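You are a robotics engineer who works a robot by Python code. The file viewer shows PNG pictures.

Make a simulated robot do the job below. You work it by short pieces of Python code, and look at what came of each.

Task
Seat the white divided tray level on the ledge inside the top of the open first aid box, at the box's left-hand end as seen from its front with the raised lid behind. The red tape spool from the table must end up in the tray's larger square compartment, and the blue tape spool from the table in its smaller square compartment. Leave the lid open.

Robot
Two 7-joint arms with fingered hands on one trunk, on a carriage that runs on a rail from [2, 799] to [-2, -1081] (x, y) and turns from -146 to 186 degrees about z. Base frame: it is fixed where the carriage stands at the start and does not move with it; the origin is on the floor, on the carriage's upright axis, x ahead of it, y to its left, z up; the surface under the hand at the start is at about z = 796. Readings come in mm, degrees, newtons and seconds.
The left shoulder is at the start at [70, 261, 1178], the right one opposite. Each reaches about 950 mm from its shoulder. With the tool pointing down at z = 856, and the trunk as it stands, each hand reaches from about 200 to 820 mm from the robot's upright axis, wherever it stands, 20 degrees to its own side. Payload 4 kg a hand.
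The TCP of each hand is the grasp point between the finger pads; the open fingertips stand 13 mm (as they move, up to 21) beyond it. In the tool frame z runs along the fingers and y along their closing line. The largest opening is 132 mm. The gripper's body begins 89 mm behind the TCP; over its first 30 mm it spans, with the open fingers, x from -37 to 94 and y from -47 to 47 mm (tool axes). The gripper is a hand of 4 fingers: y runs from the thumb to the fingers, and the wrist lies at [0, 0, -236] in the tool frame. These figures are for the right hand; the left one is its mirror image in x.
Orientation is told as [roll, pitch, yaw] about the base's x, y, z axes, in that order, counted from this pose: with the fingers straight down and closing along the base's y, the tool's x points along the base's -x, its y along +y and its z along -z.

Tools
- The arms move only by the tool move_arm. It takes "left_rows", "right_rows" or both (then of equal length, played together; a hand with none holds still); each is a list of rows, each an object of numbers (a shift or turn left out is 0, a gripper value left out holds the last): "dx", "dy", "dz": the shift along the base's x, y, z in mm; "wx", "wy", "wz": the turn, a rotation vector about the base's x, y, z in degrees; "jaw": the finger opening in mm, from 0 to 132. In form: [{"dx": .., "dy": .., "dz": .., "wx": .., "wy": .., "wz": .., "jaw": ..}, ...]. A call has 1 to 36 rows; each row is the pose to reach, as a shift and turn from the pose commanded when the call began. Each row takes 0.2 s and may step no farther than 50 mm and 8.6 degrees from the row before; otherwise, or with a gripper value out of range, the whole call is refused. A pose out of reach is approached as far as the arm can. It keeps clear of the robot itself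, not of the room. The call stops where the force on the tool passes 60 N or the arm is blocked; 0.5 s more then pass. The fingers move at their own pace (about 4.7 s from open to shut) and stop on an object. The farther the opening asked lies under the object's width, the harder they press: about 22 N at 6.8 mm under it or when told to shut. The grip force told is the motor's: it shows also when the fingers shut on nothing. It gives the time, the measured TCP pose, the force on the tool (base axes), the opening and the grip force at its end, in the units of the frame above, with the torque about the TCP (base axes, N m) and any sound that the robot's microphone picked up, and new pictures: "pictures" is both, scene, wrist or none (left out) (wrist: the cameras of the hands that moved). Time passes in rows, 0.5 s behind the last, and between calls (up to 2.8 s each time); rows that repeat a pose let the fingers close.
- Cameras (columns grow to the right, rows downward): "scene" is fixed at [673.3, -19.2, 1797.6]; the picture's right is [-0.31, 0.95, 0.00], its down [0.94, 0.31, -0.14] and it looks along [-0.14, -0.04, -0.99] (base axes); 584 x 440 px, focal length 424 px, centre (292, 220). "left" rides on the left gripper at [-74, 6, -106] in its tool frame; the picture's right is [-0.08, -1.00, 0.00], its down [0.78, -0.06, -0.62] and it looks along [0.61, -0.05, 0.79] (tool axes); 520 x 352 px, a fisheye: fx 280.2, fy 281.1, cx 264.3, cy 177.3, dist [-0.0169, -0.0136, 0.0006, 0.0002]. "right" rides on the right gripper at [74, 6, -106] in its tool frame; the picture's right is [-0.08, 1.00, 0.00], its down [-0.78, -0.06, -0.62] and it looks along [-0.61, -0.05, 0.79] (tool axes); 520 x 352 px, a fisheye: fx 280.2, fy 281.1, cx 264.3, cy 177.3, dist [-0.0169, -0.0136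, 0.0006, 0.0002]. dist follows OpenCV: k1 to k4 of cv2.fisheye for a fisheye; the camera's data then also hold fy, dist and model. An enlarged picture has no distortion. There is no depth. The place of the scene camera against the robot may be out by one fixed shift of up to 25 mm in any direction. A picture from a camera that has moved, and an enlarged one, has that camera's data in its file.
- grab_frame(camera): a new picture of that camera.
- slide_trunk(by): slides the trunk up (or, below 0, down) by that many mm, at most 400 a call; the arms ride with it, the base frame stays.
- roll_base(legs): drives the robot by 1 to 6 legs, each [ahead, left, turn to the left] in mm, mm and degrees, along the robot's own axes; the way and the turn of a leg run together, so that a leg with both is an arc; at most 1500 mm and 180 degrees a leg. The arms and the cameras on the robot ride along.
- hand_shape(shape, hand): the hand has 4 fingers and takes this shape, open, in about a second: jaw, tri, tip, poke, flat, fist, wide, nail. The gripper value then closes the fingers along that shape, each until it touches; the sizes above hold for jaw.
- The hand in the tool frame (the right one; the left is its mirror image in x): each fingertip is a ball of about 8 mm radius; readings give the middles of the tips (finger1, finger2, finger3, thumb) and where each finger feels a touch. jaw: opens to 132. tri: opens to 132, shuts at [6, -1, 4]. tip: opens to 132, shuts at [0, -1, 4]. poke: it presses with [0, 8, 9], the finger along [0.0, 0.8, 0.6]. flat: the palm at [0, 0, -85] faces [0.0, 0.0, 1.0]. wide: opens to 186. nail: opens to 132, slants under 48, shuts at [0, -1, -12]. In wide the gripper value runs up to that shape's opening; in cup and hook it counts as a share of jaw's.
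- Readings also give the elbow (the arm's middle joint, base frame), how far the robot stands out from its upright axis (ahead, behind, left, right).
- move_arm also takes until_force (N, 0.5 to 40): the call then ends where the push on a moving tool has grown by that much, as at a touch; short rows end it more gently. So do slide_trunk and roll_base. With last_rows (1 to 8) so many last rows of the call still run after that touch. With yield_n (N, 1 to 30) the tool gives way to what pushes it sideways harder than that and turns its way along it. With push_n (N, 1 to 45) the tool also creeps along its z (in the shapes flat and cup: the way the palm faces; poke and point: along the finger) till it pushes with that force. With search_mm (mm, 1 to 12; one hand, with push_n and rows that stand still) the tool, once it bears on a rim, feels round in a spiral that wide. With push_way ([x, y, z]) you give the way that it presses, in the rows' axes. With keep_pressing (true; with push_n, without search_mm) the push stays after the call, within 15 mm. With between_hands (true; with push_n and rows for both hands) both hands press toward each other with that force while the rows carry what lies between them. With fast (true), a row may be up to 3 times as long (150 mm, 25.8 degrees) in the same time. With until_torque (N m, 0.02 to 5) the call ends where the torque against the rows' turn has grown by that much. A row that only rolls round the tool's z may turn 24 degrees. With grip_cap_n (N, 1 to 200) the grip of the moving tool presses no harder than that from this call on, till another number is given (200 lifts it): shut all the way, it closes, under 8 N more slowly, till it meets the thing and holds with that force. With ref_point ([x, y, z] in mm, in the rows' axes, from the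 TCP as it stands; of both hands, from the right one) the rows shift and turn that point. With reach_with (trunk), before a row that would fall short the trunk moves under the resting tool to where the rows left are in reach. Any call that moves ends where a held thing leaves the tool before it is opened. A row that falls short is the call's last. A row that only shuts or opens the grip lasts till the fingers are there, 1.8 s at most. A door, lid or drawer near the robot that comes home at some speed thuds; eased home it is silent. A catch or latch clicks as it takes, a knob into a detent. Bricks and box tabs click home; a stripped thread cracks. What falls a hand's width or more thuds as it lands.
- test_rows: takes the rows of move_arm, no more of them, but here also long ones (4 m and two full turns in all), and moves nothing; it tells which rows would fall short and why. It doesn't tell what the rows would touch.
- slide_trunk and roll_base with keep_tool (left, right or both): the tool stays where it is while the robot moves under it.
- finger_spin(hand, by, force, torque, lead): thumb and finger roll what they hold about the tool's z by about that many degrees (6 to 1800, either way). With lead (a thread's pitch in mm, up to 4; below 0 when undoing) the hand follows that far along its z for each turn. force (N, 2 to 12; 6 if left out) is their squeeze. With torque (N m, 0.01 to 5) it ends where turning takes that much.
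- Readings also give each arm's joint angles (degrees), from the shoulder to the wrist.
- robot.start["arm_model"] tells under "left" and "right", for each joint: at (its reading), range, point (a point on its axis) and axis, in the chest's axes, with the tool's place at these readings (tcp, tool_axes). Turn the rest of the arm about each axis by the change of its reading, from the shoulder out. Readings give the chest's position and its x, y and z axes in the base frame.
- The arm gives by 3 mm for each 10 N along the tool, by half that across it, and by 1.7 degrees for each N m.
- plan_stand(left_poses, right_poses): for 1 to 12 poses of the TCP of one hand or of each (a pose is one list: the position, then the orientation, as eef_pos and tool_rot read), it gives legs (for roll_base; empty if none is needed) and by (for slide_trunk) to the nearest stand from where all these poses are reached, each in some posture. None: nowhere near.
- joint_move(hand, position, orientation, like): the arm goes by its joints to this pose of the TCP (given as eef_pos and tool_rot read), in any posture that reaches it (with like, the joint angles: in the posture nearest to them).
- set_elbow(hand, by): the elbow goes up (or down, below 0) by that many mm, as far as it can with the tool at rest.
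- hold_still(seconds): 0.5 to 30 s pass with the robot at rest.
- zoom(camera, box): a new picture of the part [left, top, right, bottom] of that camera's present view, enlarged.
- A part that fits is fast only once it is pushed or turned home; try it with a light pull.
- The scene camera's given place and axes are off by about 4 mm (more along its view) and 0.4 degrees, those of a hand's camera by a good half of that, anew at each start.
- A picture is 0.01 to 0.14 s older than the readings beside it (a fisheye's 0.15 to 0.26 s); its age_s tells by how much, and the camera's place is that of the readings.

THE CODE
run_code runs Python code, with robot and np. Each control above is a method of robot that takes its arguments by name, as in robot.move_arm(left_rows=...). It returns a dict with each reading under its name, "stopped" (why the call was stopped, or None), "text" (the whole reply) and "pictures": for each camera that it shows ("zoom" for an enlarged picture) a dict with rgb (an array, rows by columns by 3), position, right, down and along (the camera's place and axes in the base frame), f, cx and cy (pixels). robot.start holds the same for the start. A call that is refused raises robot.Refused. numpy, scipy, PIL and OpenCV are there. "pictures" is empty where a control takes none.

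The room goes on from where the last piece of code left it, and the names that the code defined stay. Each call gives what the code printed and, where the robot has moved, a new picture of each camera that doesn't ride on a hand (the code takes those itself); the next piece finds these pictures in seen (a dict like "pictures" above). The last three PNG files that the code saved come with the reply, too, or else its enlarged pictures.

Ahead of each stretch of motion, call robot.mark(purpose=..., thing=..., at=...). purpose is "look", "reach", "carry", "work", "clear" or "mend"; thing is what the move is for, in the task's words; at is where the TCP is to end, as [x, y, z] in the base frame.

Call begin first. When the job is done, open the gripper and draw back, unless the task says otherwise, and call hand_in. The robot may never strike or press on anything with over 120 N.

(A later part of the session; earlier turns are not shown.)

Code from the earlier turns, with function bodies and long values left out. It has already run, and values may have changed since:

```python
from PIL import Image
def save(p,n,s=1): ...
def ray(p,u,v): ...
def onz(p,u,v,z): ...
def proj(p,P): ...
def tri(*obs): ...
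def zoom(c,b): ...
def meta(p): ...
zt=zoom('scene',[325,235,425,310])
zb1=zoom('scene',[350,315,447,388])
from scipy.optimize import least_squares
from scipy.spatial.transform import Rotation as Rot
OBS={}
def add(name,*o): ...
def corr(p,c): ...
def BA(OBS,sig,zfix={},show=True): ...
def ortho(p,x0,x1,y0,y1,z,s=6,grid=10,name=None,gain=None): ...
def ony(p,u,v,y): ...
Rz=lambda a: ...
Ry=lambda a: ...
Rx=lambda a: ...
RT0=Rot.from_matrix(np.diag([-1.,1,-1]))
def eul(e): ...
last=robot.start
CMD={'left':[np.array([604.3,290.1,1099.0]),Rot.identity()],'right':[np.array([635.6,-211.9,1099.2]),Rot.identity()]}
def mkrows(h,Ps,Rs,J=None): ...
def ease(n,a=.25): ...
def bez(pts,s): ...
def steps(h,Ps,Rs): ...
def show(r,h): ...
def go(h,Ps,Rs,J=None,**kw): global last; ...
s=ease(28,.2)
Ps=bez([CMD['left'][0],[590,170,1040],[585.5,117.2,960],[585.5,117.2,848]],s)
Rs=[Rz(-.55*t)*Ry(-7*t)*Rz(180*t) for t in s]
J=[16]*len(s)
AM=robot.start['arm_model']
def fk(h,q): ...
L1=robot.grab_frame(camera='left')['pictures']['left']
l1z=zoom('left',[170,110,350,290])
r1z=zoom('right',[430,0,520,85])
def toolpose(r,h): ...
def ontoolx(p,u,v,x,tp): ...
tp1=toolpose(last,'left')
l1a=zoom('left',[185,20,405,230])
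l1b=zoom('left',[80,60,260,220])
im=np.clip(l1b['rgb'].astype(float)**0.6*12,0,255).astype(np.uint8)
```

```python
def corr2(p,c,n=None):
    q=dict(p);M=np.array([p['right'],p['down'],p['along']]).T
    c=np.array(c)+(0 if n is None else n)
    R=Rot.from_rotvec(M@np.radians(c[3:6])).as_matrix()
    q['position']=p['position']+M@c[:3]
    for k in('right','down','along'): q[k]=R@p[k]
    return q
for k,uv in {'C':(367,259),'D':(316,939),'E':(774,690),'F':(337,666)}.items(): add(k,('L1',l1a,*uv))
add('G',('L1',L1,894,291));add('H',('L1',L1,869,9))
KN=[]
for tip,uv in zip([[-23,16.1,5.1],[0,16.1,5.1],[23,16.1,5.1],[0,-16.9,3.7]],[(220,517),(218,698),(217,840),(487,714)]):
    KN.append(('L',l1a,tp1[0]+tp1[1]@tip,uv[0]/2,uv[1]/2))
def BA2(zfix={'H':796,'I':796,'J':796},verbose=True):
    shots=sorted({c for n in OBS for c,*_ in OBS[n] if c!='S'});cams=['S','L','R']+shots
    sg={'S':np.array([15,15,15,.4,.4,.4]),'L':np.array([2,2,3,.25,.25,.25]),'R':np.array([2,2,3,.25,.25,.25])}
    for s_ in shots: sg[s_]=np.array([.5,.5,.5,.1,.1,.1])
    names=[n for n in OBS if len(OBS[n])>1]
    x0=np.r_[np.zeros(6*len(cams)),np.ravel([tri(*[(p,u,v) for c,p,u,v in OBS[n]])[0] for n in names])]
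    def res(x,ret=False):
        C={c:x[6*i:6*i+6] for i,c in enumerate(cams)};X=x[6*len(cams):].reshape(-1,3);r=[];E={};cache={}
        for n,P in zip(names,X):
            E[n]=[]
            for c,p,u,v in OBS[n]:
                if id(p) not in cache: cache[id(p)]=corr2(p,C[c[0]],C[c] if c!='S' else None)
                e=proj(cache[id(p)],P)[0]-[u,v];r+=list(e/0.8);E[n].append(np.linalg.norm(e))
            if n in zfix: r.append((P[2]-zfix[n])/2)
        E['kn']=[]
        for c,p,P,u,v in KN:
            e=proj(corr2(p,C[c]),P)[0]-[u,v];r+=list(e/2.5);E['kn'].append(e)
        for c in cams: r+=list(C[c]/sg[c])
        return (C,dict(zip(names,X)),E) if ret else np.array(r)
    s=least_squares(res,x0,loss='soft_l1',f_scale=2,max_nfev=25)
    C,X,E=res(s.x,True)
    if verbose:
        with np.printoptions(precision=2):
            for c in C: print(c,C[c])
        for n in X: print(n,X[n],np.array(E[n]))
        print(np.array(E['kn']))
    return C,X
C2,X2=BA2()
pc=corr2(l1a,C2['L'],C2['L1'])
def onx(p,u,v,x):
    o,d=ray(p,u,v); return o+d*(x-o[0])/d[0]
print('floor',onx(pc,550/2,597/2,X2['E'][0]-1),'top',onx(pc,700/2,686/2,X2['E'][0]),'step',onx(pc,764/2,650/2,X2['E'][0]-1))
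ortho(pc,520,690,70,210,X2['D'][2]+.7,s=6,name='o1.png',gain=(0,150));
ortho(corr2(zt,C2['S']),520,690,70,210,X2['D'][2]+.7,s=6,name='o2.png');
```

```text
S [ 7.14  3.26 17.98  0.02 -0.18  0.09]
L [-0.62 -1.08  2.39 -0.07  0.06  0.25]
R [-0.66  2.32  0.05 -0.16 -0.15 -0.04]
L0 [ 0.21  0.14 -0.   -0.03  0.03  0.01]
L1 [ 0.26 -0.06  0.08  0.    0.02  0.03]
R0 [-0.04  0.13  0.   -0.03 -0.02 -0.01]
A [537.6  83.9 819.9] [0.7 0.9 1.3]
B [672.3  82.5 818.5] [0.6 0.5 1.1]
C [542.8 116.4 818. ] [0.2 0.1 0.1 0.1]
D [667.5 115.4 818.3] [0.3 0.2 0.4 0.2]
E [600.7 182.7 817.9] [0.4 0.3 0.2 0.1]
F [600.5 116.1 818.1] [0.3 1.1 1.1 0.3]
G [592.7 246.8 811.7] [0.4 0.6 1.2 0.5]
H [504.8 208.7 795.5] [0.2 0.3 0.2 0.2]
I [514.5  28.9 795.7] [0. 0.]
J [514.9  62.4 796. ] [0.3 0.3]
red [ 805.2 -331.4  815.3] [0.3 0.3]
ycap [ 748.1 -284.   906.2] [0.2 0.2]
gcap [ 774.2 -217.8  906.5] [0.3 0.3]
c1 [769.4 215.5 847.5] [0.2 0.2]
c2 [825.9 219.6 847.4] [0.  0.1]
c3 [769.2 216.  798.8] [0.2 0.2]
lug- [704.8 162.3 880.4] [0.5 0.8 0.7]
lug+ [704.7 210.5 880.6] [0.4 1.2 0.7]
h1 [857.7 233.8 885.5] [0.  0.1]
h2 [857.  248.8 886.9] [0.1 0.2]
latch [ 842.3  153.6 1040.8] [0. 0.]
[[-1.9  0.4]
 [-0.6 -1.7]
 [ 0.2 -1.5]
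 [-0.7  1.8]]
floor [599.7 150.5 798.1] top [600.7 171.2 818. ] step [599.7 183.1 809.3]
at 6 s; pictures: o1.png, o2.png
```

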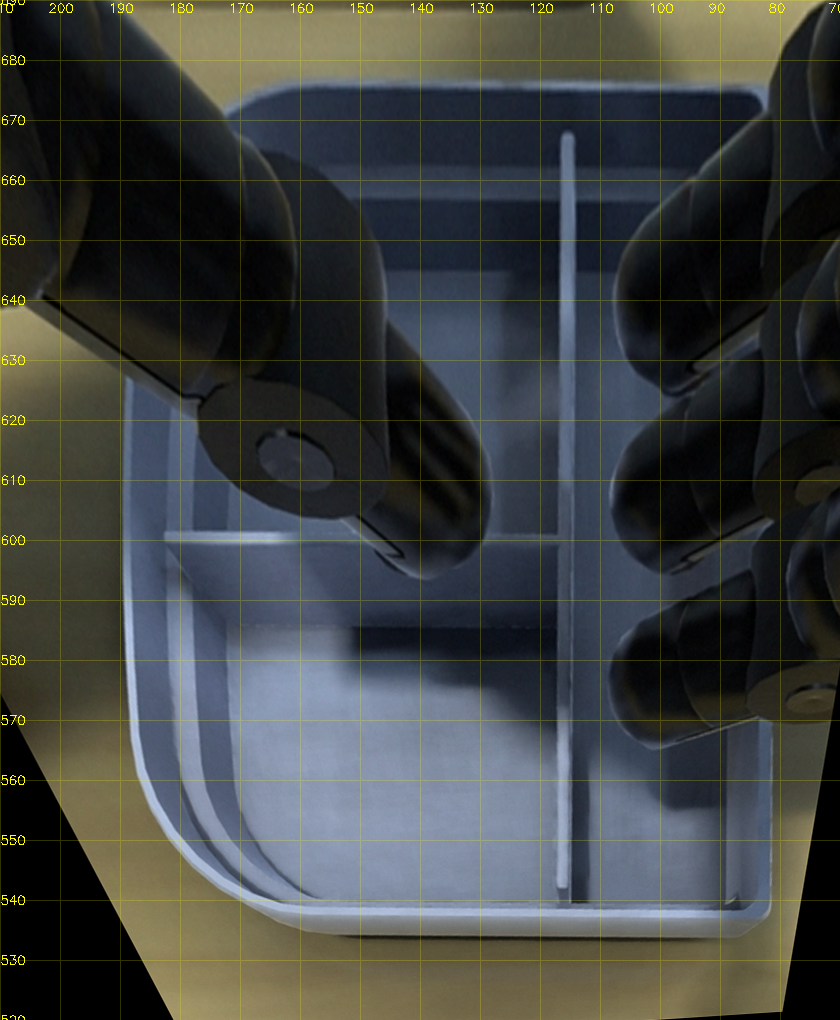

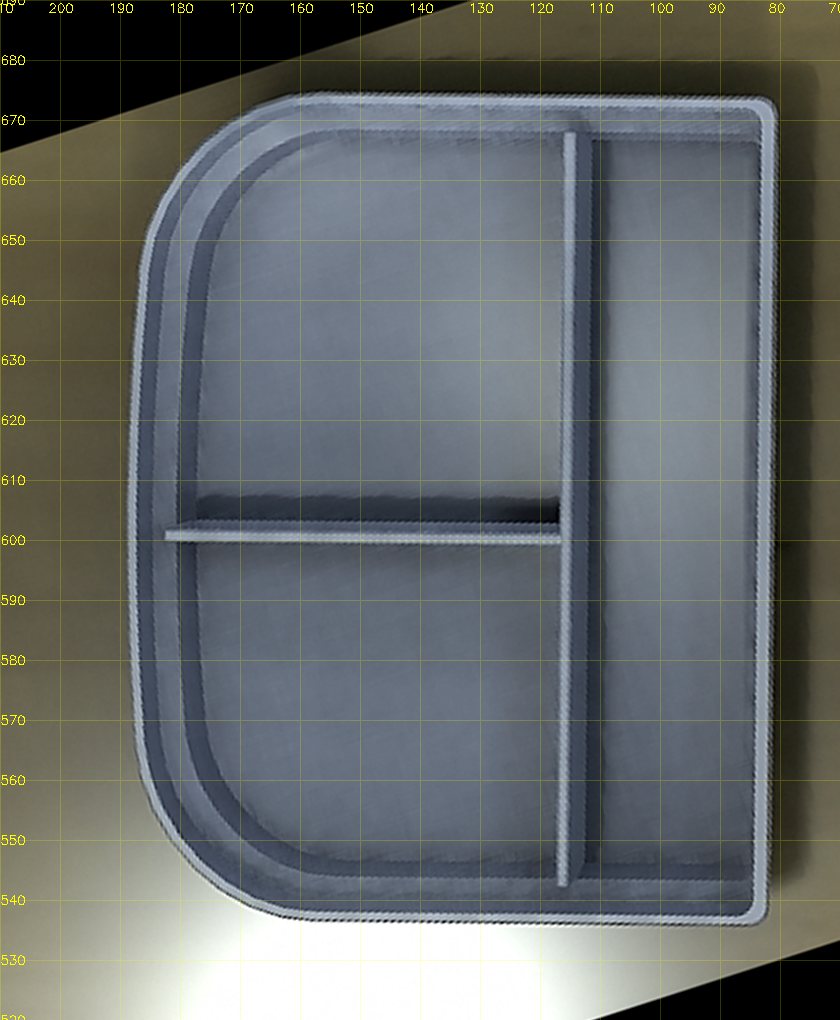

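```python
s=ease(6,.3)
Ps=bez([CMD['left'][0],[586.3,116,835],[586.3,116,818]],s)
Rs=[Rz(-.5)*Ry(-7+2*t)*Rz(180) for t in s]
print(robot.test_rows(left_rows=mkrows('left',list(Ps)+[[600,130,915],[763,214,915],[763,216,880]],Rs+[Rs[-1]]*3))['text'])
r=go('left',Ps,Rs,[12]*6,until_force=4)
if not r['stopped']:
    Rg=CMD['left'][1]
    r=go('left',[[586.3,115.7,817.6],[586.3,115.4,817],[586.3,115.4,816.7],[586.3,115.4,816.7]],[Rg]*4,[0]*4)
def bright(p,n,g=.7,k=6):
    im=np.clip(p['rgb'].astype(float)**g*k,0,255).astype(np.uint8);Image.fromarray(im).resize((im.shape[1]*2,im.shape[0]*2),Image.LANCZOS).save(n)
l2a=zoom('left',[170,40,450,290]);bright(l2a,'a.png')
r2z=zoom('right',[430,0,520,85]);save(r2z,'r1z.png',2)
tp2=toolpose(last,'left')
```

```text
every row is in reach
left fingertips at the last pose, as now bent (base frame): [[740.0, 200.0, 873.0], [763.0, 200.0, 875.0], [786.0, 200.0, 877.0], [763.0, 233.0, 877.0]]
time_s: 8.1
left_eef_pos: [586.5, 116.2, 821.6]
left_tool_rot: [0.0, 5.2, 179.3]
left_contact_force: [0.1, 0.2, 1.1]
left_moment: [-0.01, -0.01, -0.02]
left_width: 10.5
left_gripper_force: 0.1
left_shape: jaw
left_fingertips: [[-23.4, 12.5, 5.1], [0.1, 14.6, 6.4], [22.9, 14.5, 6.1], [-0.1, -15.1, 2.9]]
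left_touch: [[-23.4, 32.7, -1.6], -, -, -]
left_joint angles: [75.0, 27.4, -85.4, 82.6, -107.2, 83.0, 144.8]
left_elbow: [402.9, 403.3, 1092.4]
right_eef_pos: [635.3, -211.9, 1099.2]
right_tool_rot: [0.0, -0.1, 0.0]
right_contact_force: [0.7, -0.1, 0.5]
right_moment: [0.02, -0.02, -0.04]
right_width: 131.9
right_gripper_force: 0.1
right_shape: jaw
right_fingertips: [[22.7, 73.9, 6.1], [0.2, 74.2, 5.2], [-22.7, 73.9, 5.4], [0.1, -75.0, 3.8]]
right_joint angles: [94.8, 29.8, -70.8, 66.1, -95.1, 111.4, 126.0]
right_elbow: [405.0, -420.0, 1218.0]
left joints allow a turn about the tool's z of: [320.0, -30.0]
trunk travel left (down, up): [-656.0, 284.0]
robot x, y, heading: [-0.1, -1.6, 0.2]
stands out: [728.0, 219.0, 1009.0, 1292.0]
chest position: [0.3, 1.0, 1177.9]
chest axes: [[1.0, 0.0, 0.0002], [0.0, 1.0, 0.0], [-0.0002, 0.0, 1.0]]
stopped in row 6 (left hand): the force on the tool changed by as much as was asked; the commanded pose now lies on the row's line, as far along as the tool gotstopped stopped in row 6 (left hand): the force on the tool changed by as much as was asked; the commanded pose now lies on the row's line, as far along as the tool got t 8.1
  left_eef_pos [586.5, 116.2, 821.6]
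  left_tool_rot [0.0, 5.2, 179.3]
  left_contact_force [0.1, 0.2, 1.1]
  left_moment [-0.01, -0.01, -0.02]
  left_width 10.5
  left_gripper_force 0.1
  left_shape jaw
  left_fingertips [[-23.4, 12.5, 5.1], [0.1, 14.6, 6.4], [22.9, 14.5, 6.1], [-0.1, -15.1, 2.9]]
  left_touch [[-23.4, 32.7, -1.6], None, None, None]
  left_joint angles [75.0, 27.4, -85.4, 82.6, -107.2, 83.0, 144.8]
  left_elbow [402.9, 403.3, 1092.4]
  left joints allow a turn about the tool's z of [320.0, -30.0]
  chest position [0.3, 1.0, 1177.9]
  cmd [586.5 116.2 821.6] [  0.    5.2 179.3]
at 8 s; pictures: scene, a.png, r1z.png
```

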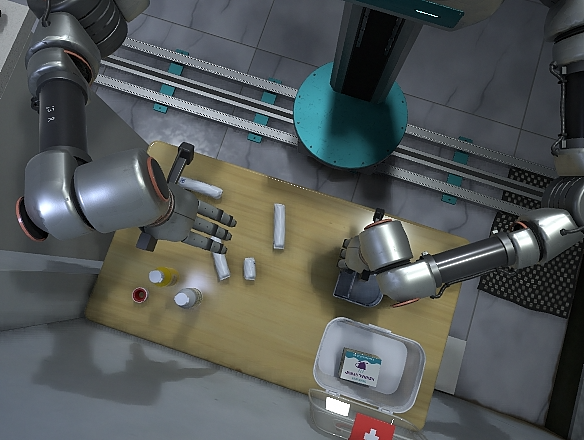

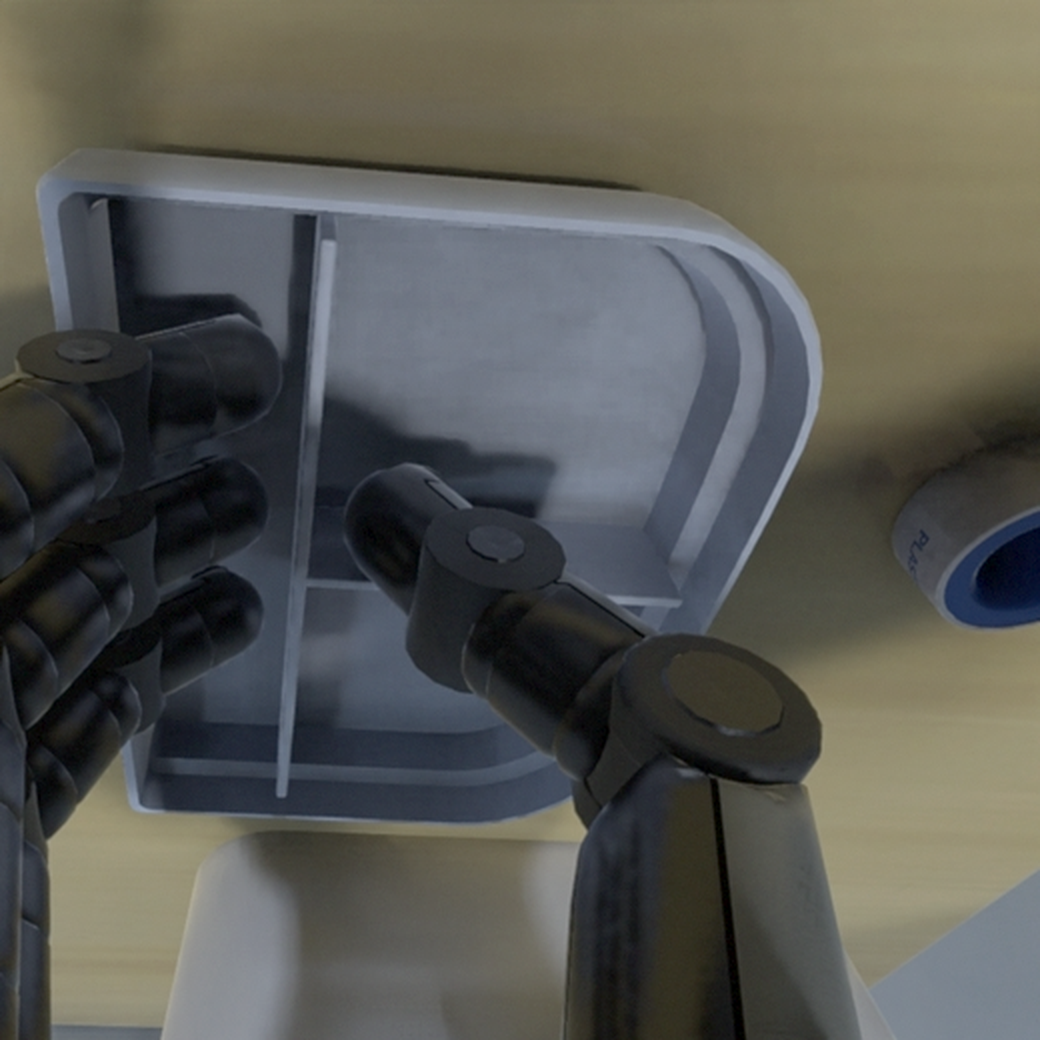

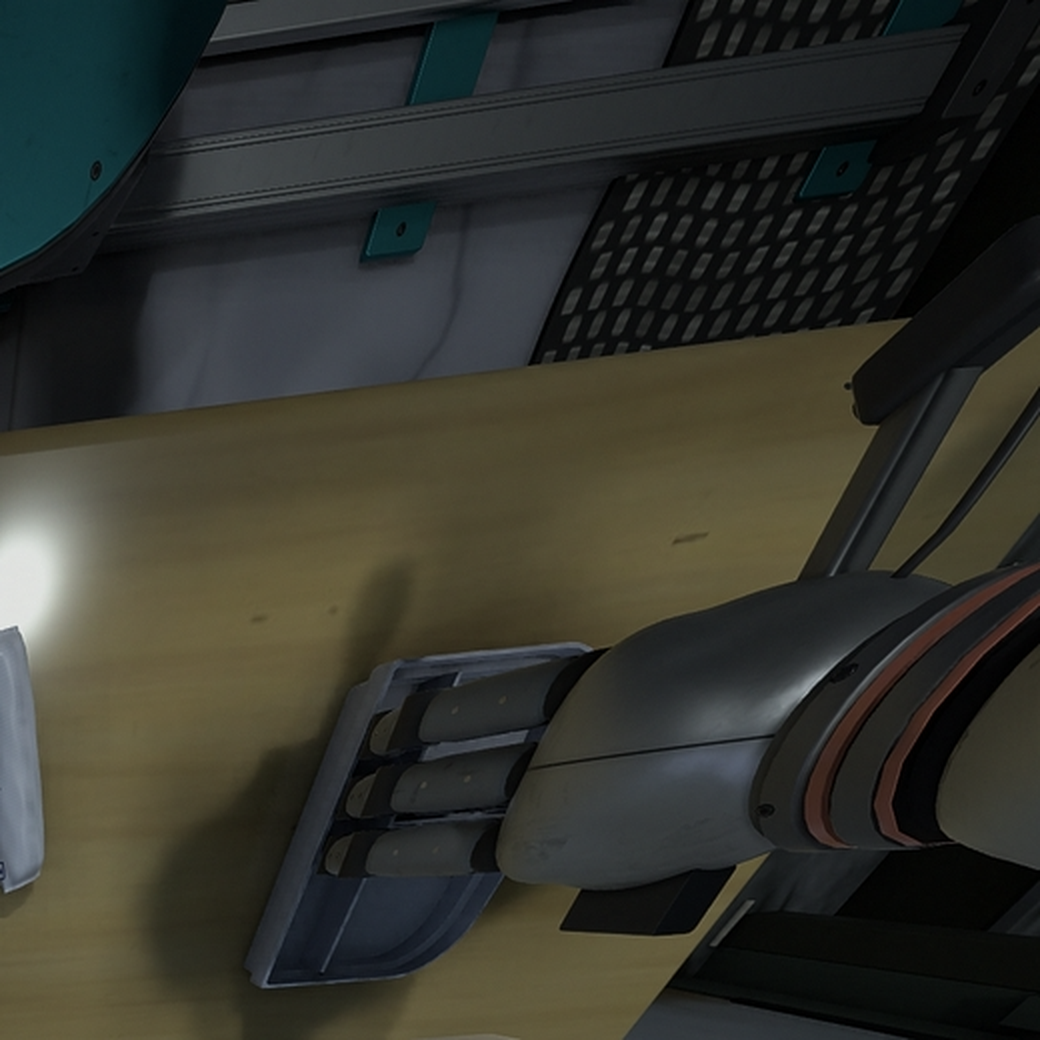

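```python
CMD['left']=[np.array([586.3,116.0,821.2]),Rz(-.5)*Ry(-5.2)*Rz(180)]
Rf=lambda a:Rz(-.5)*Rx(a)*Ry(-5)*Rz(180)
Ps=[[586.3,116.3,820.5],[586.3,116.5,819],[586.3,116.3,817.5],[586.3,116,816.5],[586.3,116,816.5],[586.3,116,816.5]]
r=go('left',Ps,[Rf(-2),Rf(-4.5),Rf(-6),Rf(-6),Rf(-6),Rf(-6)],[None,None,0,0,0,0])
l2a=zoom('left',[170,40,450,290]);bright(l2a,'a.png')
r2z=zoom('right',[430,0,520,85]);save(r2z,'r1z.png',2)
tp2=toolpose(last,'left')
```

```text
stopped None t 9.8
  left_eef_pos [586.4, 116.1, 815.8]
  left_tool_rot [5.9, 4.8, 179.9]
  left_contact_force [-0.1, -0.2, 0.8]
  left_mean force [-0.04, -0.08, 0.94]
  left_moment [-0.01, -0.01, -0.01]
  left_width 0.0
  left_gripper_force 22.0
  left_shape jaw
  left_fingertips [[-23.7, 7.2, 4.8], [-0.3, 6.2, 4.6], [23.1, 5.9, 5.0], [0.1, -7.9, 2.8]]
  left_touch [[-23.6, 0.9, 2.9], [-0.4, 0.9, 4.3], [22.0, -0.5, 4.1], [-0.1, -1.3, 3.2]]
  left_joint angles [72.5, 30.3, -83.2, 83.2, -105.0, 78.5, 142.2]
  left_elbow [390.0, 421.0, 1078.6]
  left joints allow a turn about the tool's z of [310.0, -30.0]
  chest position [0.4, 1.0, 1177.9]
  cmd [586.3 116.  816.5] [   6.    5. -180.]
at 10 s; pictures: scene, a.png, r1z.png
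```

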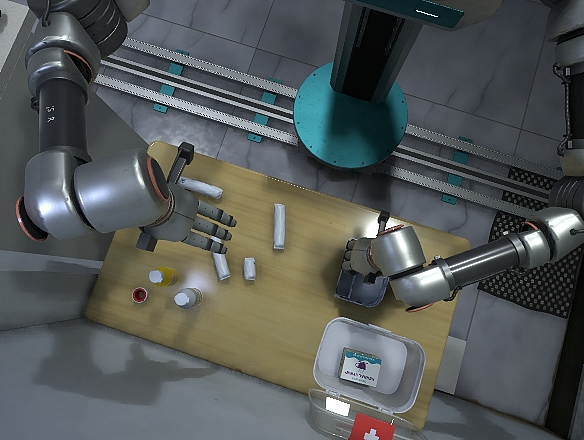

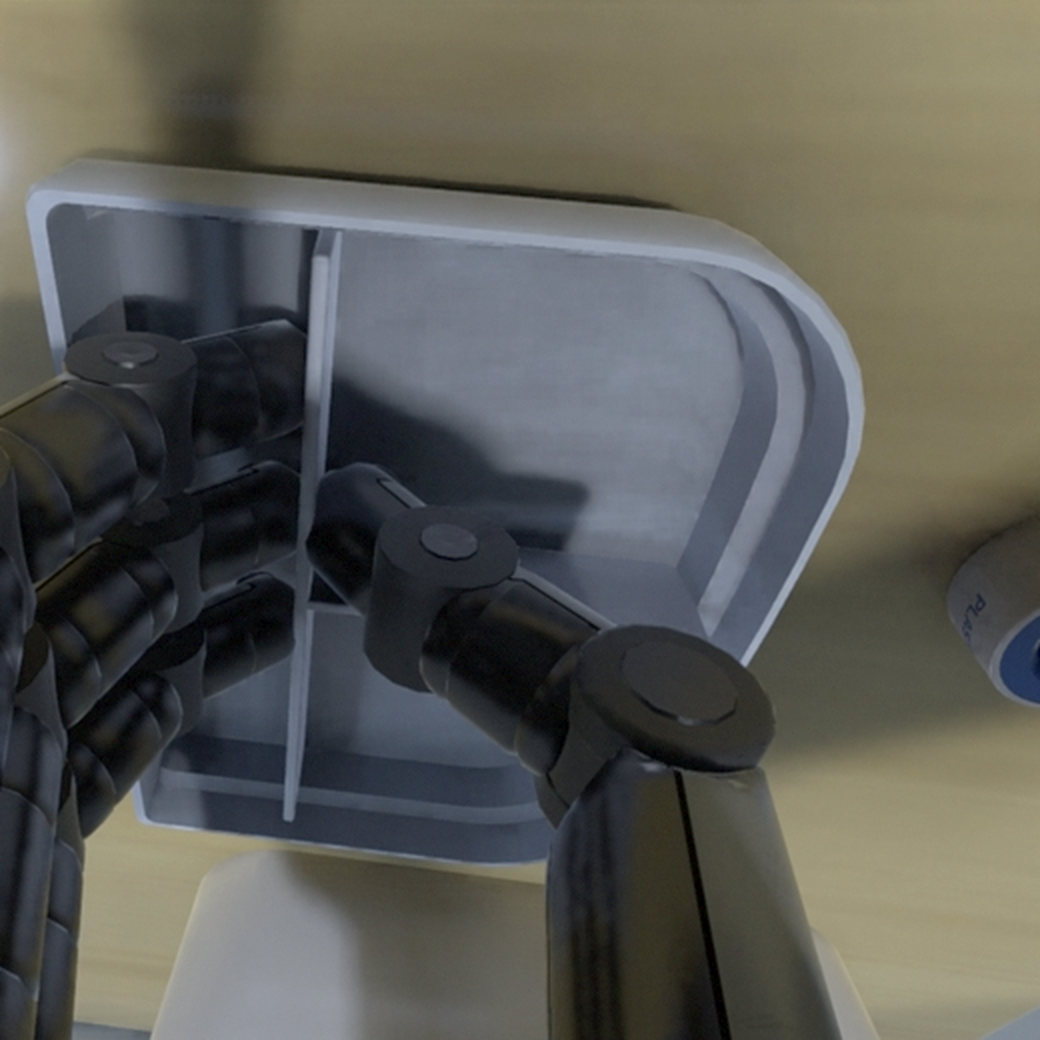

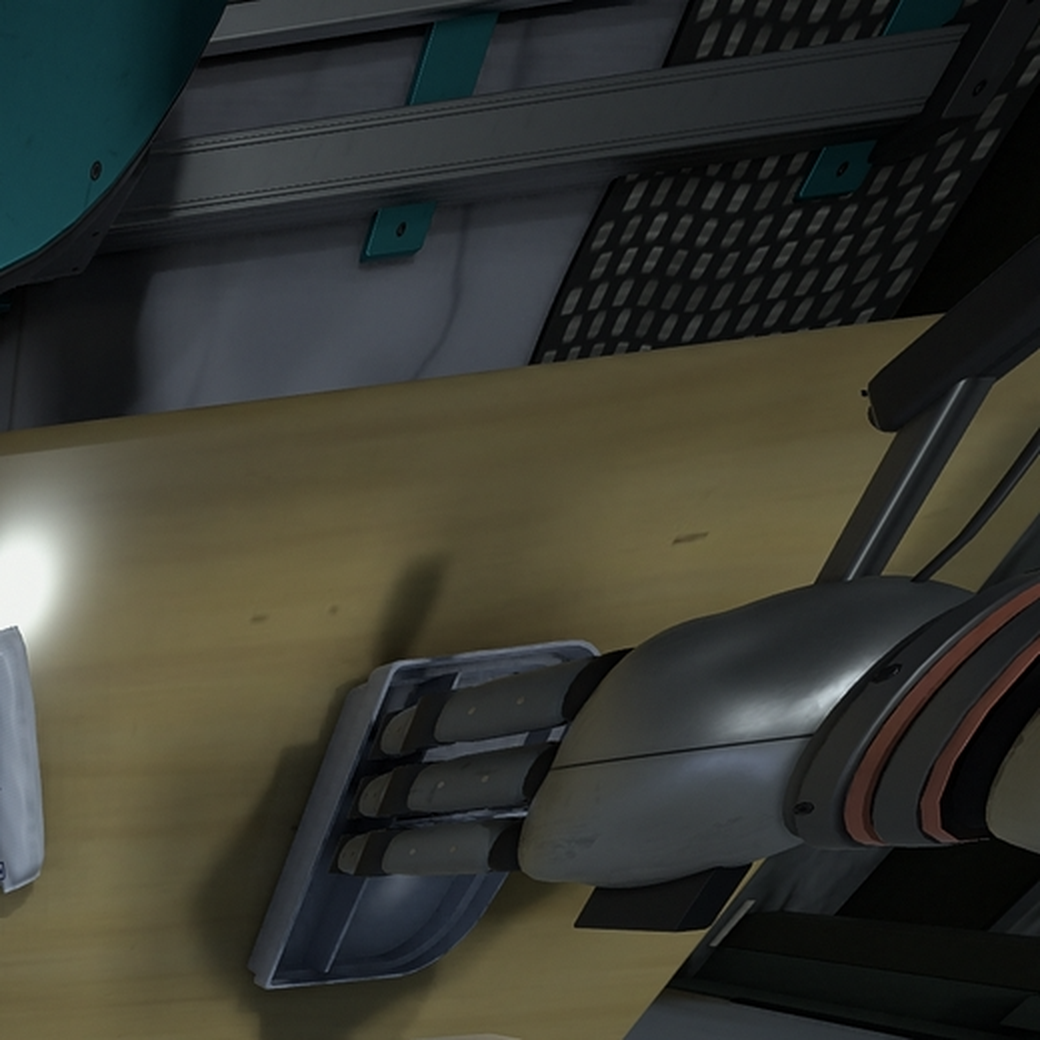

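```python
robot.mark(purpose='carry',thing='white divided tray',at=[763,216,881])
s=ease(9,.3)
Ps=bez([CMD['left'][0],[586.3,116,880],[590,130,918],[606,146,925]],s)
r=go('left',Ps,[Rf(-6)]*9)
l3a=zoom('left',[170,40,450,290]);bright(l3a,'a.png')
r3z=zoom('right',[440,10,520,130]);save(r3z,'r1z.png',2)
tp3=toolpose(last,'left')
```

```text
stopped None t 12.1
  left_eef_pos [607.1, 146.9, 926.0]
  left_tool_rot [5.9, 4.8, 179.9]
  left_contact_force [1.1, -0.1, 0.4]
  left_moment [0.03, -0.01, -0.01]
  left_width 0.0
  left_gripper_force 2.7
  left_shape jaw
  left_fingertips [[-23.1, -2.6, 1.4], [0.0, 10.3, 6.2], [23.2, -4.5, 1.8], [0.9, -1.7, 0.0]]
  left_joint angles [80.9, 33.4, -78.4, 83.3, -98.1, 87.8, 138.4]
  left_elbow [396.5, 442.6, 1131.3]
  left joints allow a turn about the tool's z of [310.0, -30.0]
  chest position [0.5, 1.0, 1177.9]
  cmd [606. 146. 925.] [   6.    5. -180.]
at 12 s; pictures: scene, a.png, r1z.png
```

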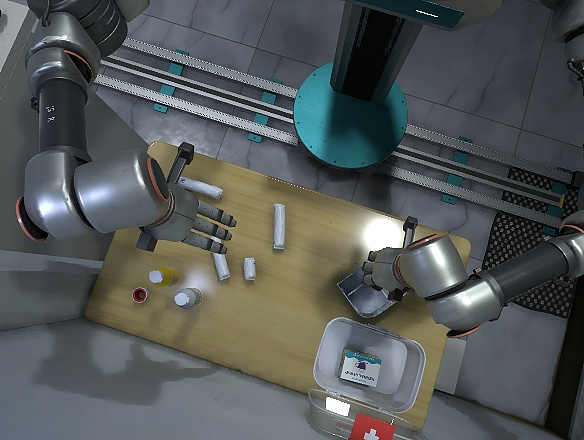

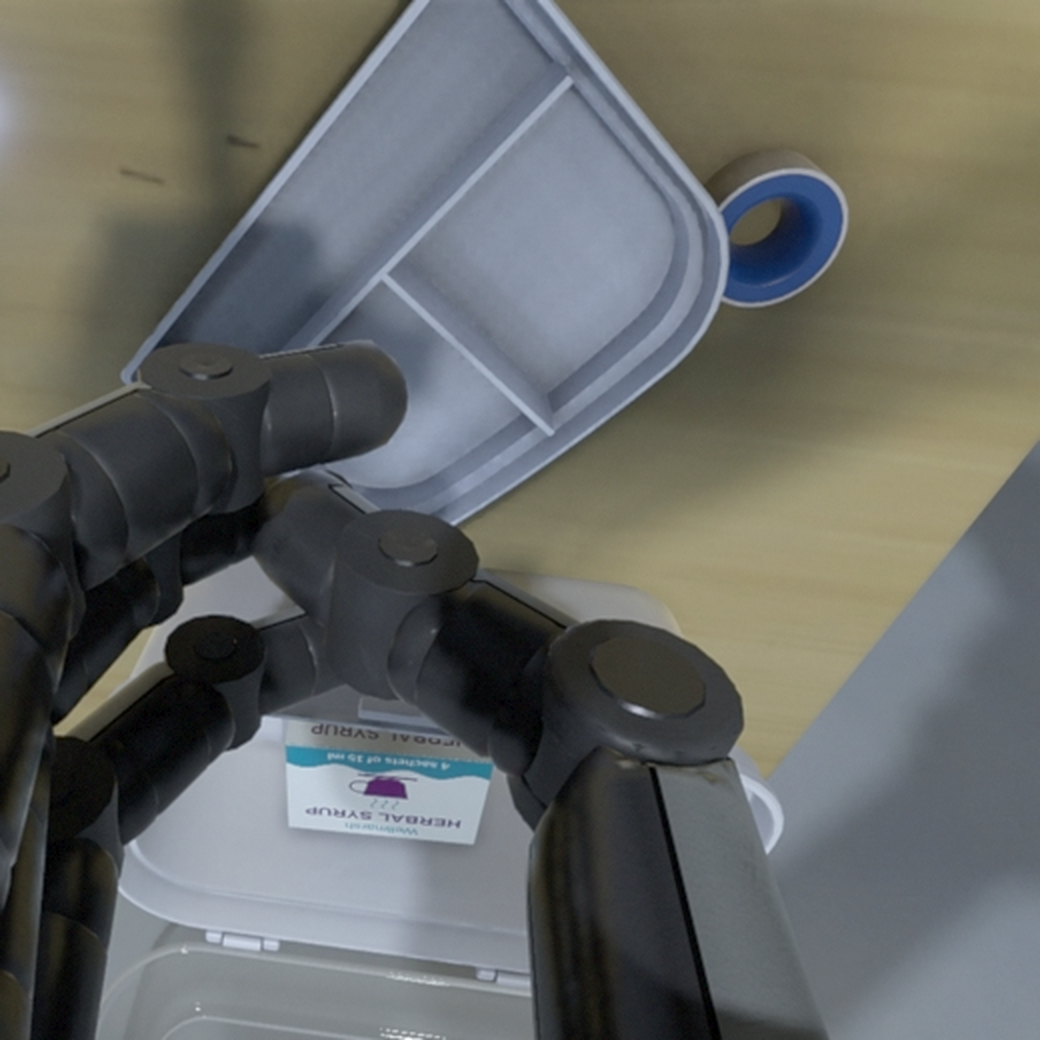

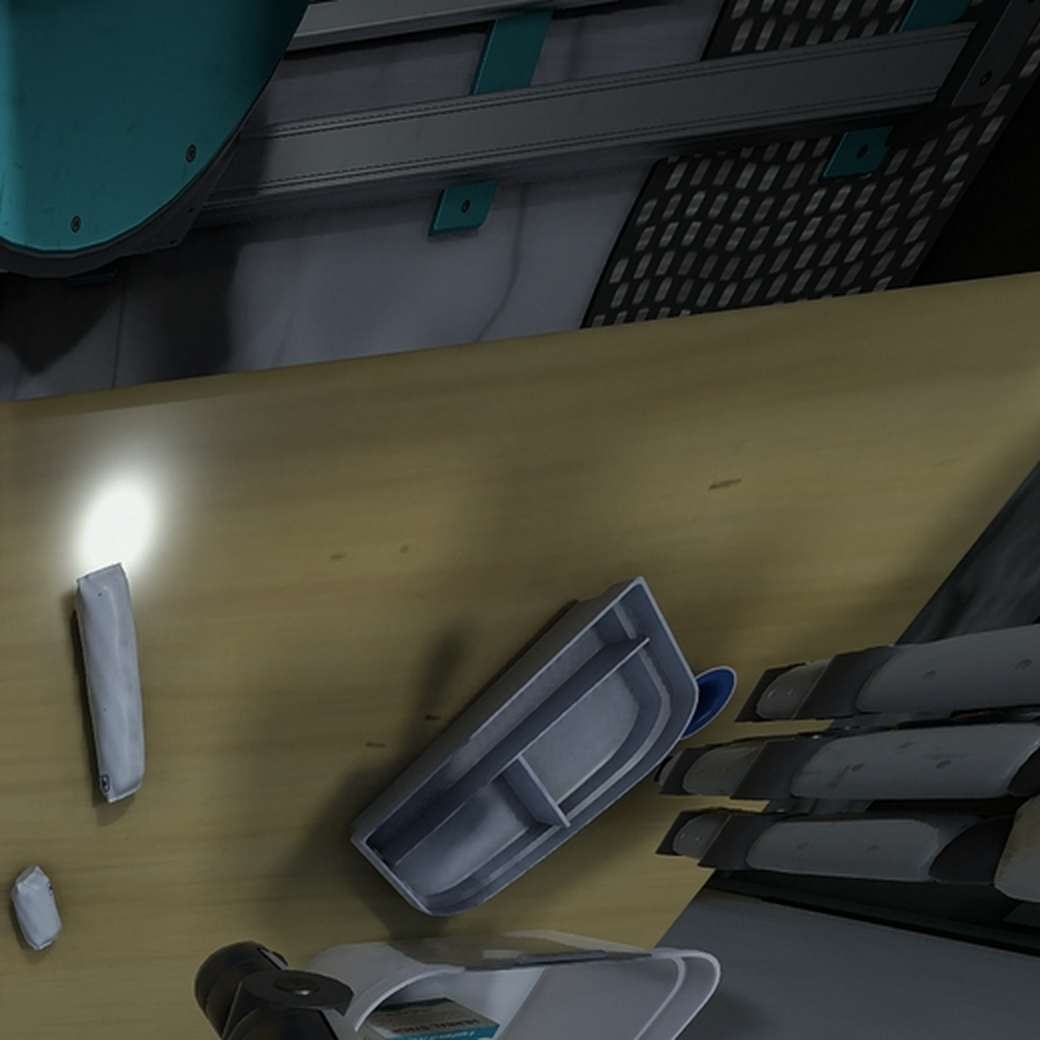

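```python
print(last['text'])
s3=zoom('scene',[325,250,425,325]);save(s3,'s3.png',2)
l3b=zoom('left',[170,0,430,200]);bright(l3b,'a.png')
r3b=zoom('right',[450,10,520,80]);bright(r3b,'r1z.png')
```

```text
time_s: 12.1
left_eef_pos: [607.1, 146.9, 926.0]
left_tool_rot: [5.9, 4.8, 179.9]
left_contact_force: [1.1, -0.1, 0.4]
left_moment: [0.03, -0.01, -0.01]
left_width: 0.0
left_gripper_force: 2.7
left_shape: jaw
left_fingertips: [[-23.1, -2.6, 1.4], [0.0, 10.3, 6.2], [23.2, -4.5, 1.8], [0.9, -1.7, 0.0]]
left_joint angles: [80.9, 33.4, -78.4, 83.3, -98.1, 87.8, 138.4]
left_elbow: [396.5, 442.6, 1131.3]
right_eef_pos: [635.4, -211.9, 1099.2]
right_tool_rot: [0.0, -0.1, 0.0]
right_contact_force: [1.2, -0.1, 0.2]
right_moment: [0.02, -0.01, 0.0]
right_width: 131.9
right_gripper_force: 0.0
right_shape: jaw
right_fingertips: [[22.7, 73.9, 6.1], [0.2, 74.2, 5.2], [-22.7, 73.9, 5.4], [0.1, -75.0, 3.8]]
right_joint angles: [94.8, 29.8, -70.8, 66.1, -95.1, 111.4, 126.0]
right_elbow: [405.0, -420.0, 1218.0]
left joints allow a turn about the tool's z of: [310.0, -30.0]
trunk travel left (down, up): [-656.0, 284.0]
robot x, y, heading: [-0.1, -1.6, 0.2]
stands out: [728.0, 218.0, 1009.0, 1292.0]
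chest position: [0.5, 1.0, 1177.9]
chest axes: [[1.0, 0.0, 0.0], [0.0, 1.0, 0.0], [0.0, 0.0, 1.0]]
at 12 s; pictures: s3.png, a.png, r1z.png
```

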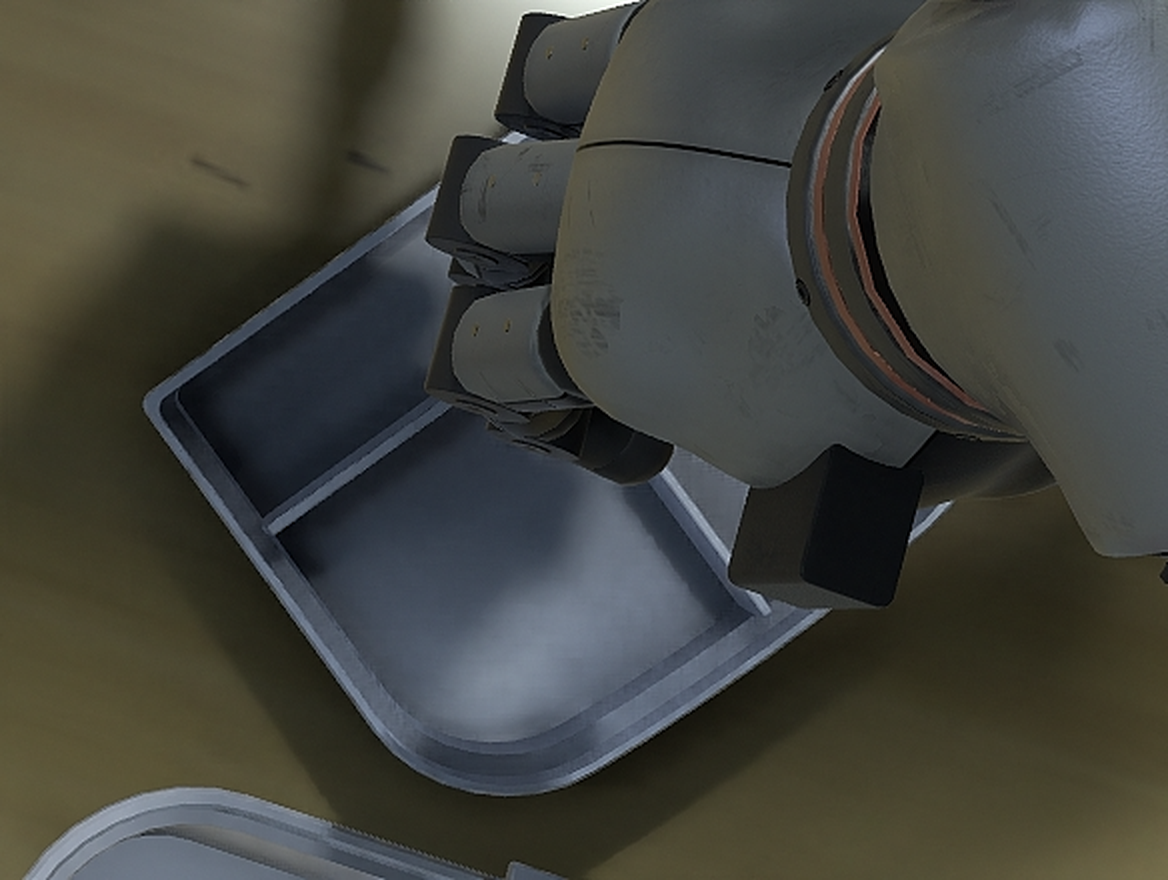

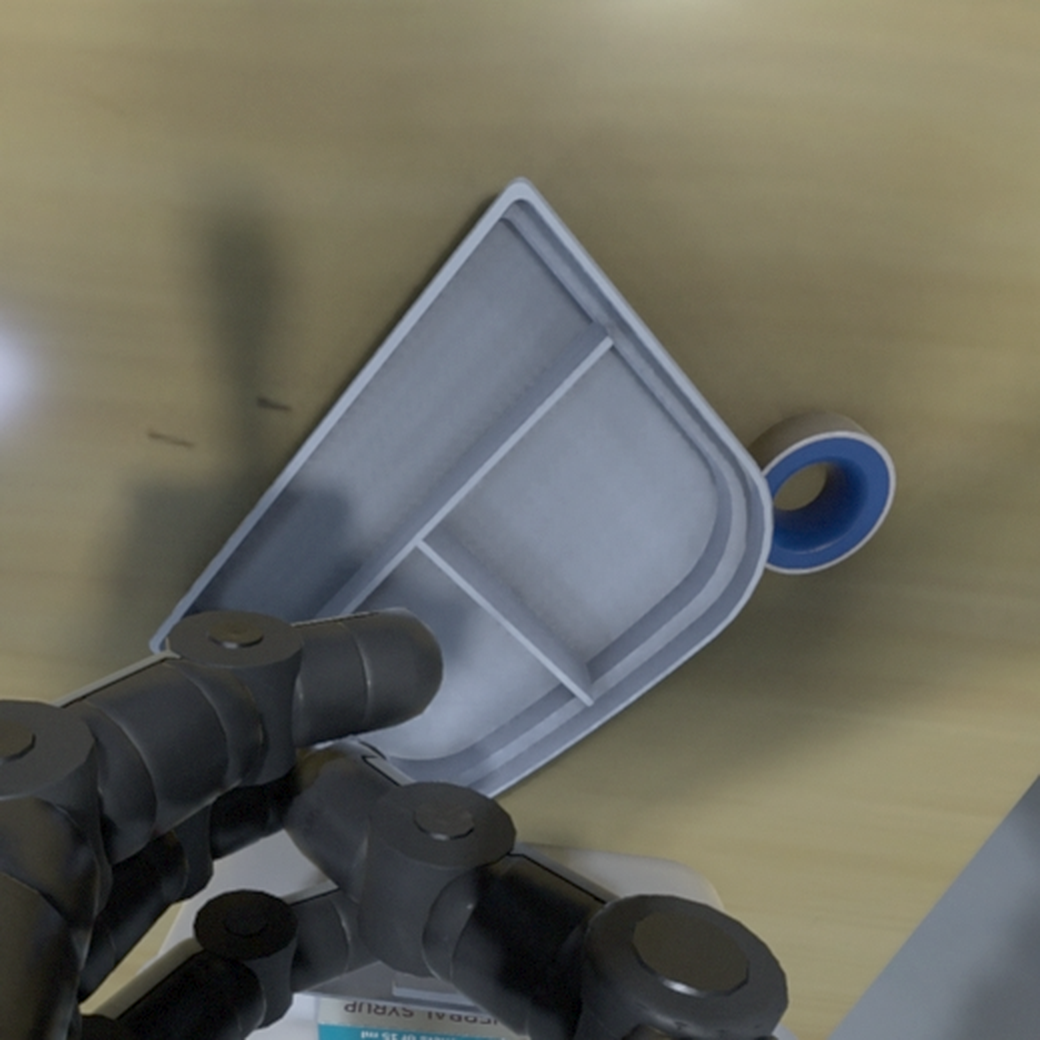

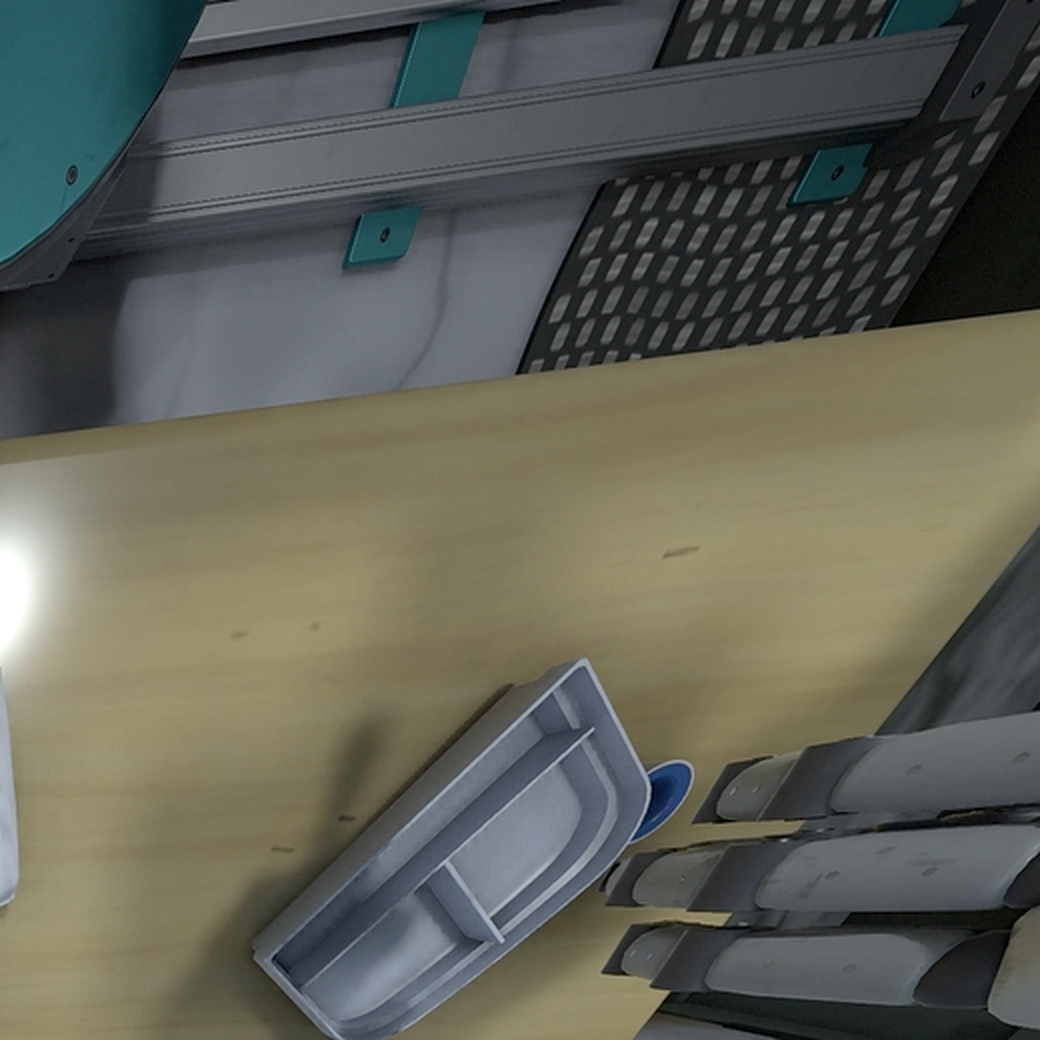

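```python
pS=corr2(zt,C2['S'])
TW={k:X2[k] for k in 'CDEF'}
TW['A']=onz(pS,315/2,42/2,820.3);TW['B']=onz(pS,103/2,710/2,820.3)
# tray frame: origin under the middle of the long divider on the tray's underside; x along the long divider
O0=np.array([(TW['C'][0]+TW['D'][0])/2,(TW['C'][1]+TW['D'][1])/2,796.]);
TM={k:Rz(.5).apply(v-O0) for k,v in TW.items()};print(O0,TM)
def cc(p,c): return corr2(p,C2[c])
def fit_tray(obs,x0):
    def res(x):
        R=eul(x[3:]);r=[]
        for p,d in obs:
            for k,(u,v) in d.items(): r+=list(proj(p,x[:3]+R.apply(TM[k]))[0]-[u/2,v/2])
        return r
    s=least_squares(res,np.array(x0,float),loss='soft_l1');
    with np.printoptions(precision=2): print('tray',s.x,'rms',np.sqrt(np.mean(s.fun**2)))
    return s.x
o3=[(cc(l3b,'L'),dict(A=(520,190),C=(612,340),F=(418,541),E=(591,702),B=(157,644))),
(cc(r3b,'R'),dict(A=(583,662),C=(593,730),F=(447,862),E=(501,941),B=(259,957),D=(302,988))),
(cc(s3,'S'),dict(B=(152,405),D=(270,531),E=(768,613)))]
T3=fit_tray(o3,[600,150,796,0,0,-40]); T3l=fit_tray(o3[:1],T3)
print('at grip');T2=fit_tray([(cc(l2a,'L'),dict(C=(321,257),D=(289,819),F=(305,605),A=(40,198),B=(142,820)))],[605,116,796,0,0,0])
print('blue',onz(cc(l3b,'L'),818/2,502/2,812),X2['G'])
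print('carton',tri((cc(l3a,'L'),474/2,843/2),(cc(zb1,'S'),313/2,869/2)),X2['c2'])
zbn=zoom('scene',[295,310,440,420])
ortho(cc(zbn,'S'),690,875,70,310,884,s=5,name='o2.png',gain=(50,190))
ortho(cc(l3b,'L'),510,710,60,290,820.3,s=5,name='o1.png',gain=(0,170));
```

```text
[605.2 115.9 796. ] {'C': array([-62.4,  -0.1,  22. ]), 'D': array([62.4,  0.1, 22.3]), 'E': array([-5.1, 66.7, 21.9]), 'F': array([-4.6,  0.2, 22.1]), 'A': array([-67.3, -32.4,  24.3]), 'B': array([ 67.6, -32.8,  24.3])}
tray [610.13 150.87 797.31   0.92   3.88 -36.14] rms 1.4708848350116612
tray [609.95 149.95 797.09   0.77   3.23 -36.68] rms 0.5839139630670425
at grip
tray [602.64 114.42 797.1   -0.02  -0.05   0.76] rms 0.5671192690247121
blue [591.1 245.  812. ] [592.7 246.8 811.7]
carton (array([826.1, 218.5, 846.9]), [np.float64(1.1537910860205234), np.float64(1.1537910860203813)]) [825.9 219.6 847.4]
at 12 s; pictures: o2.png, o1.png
```

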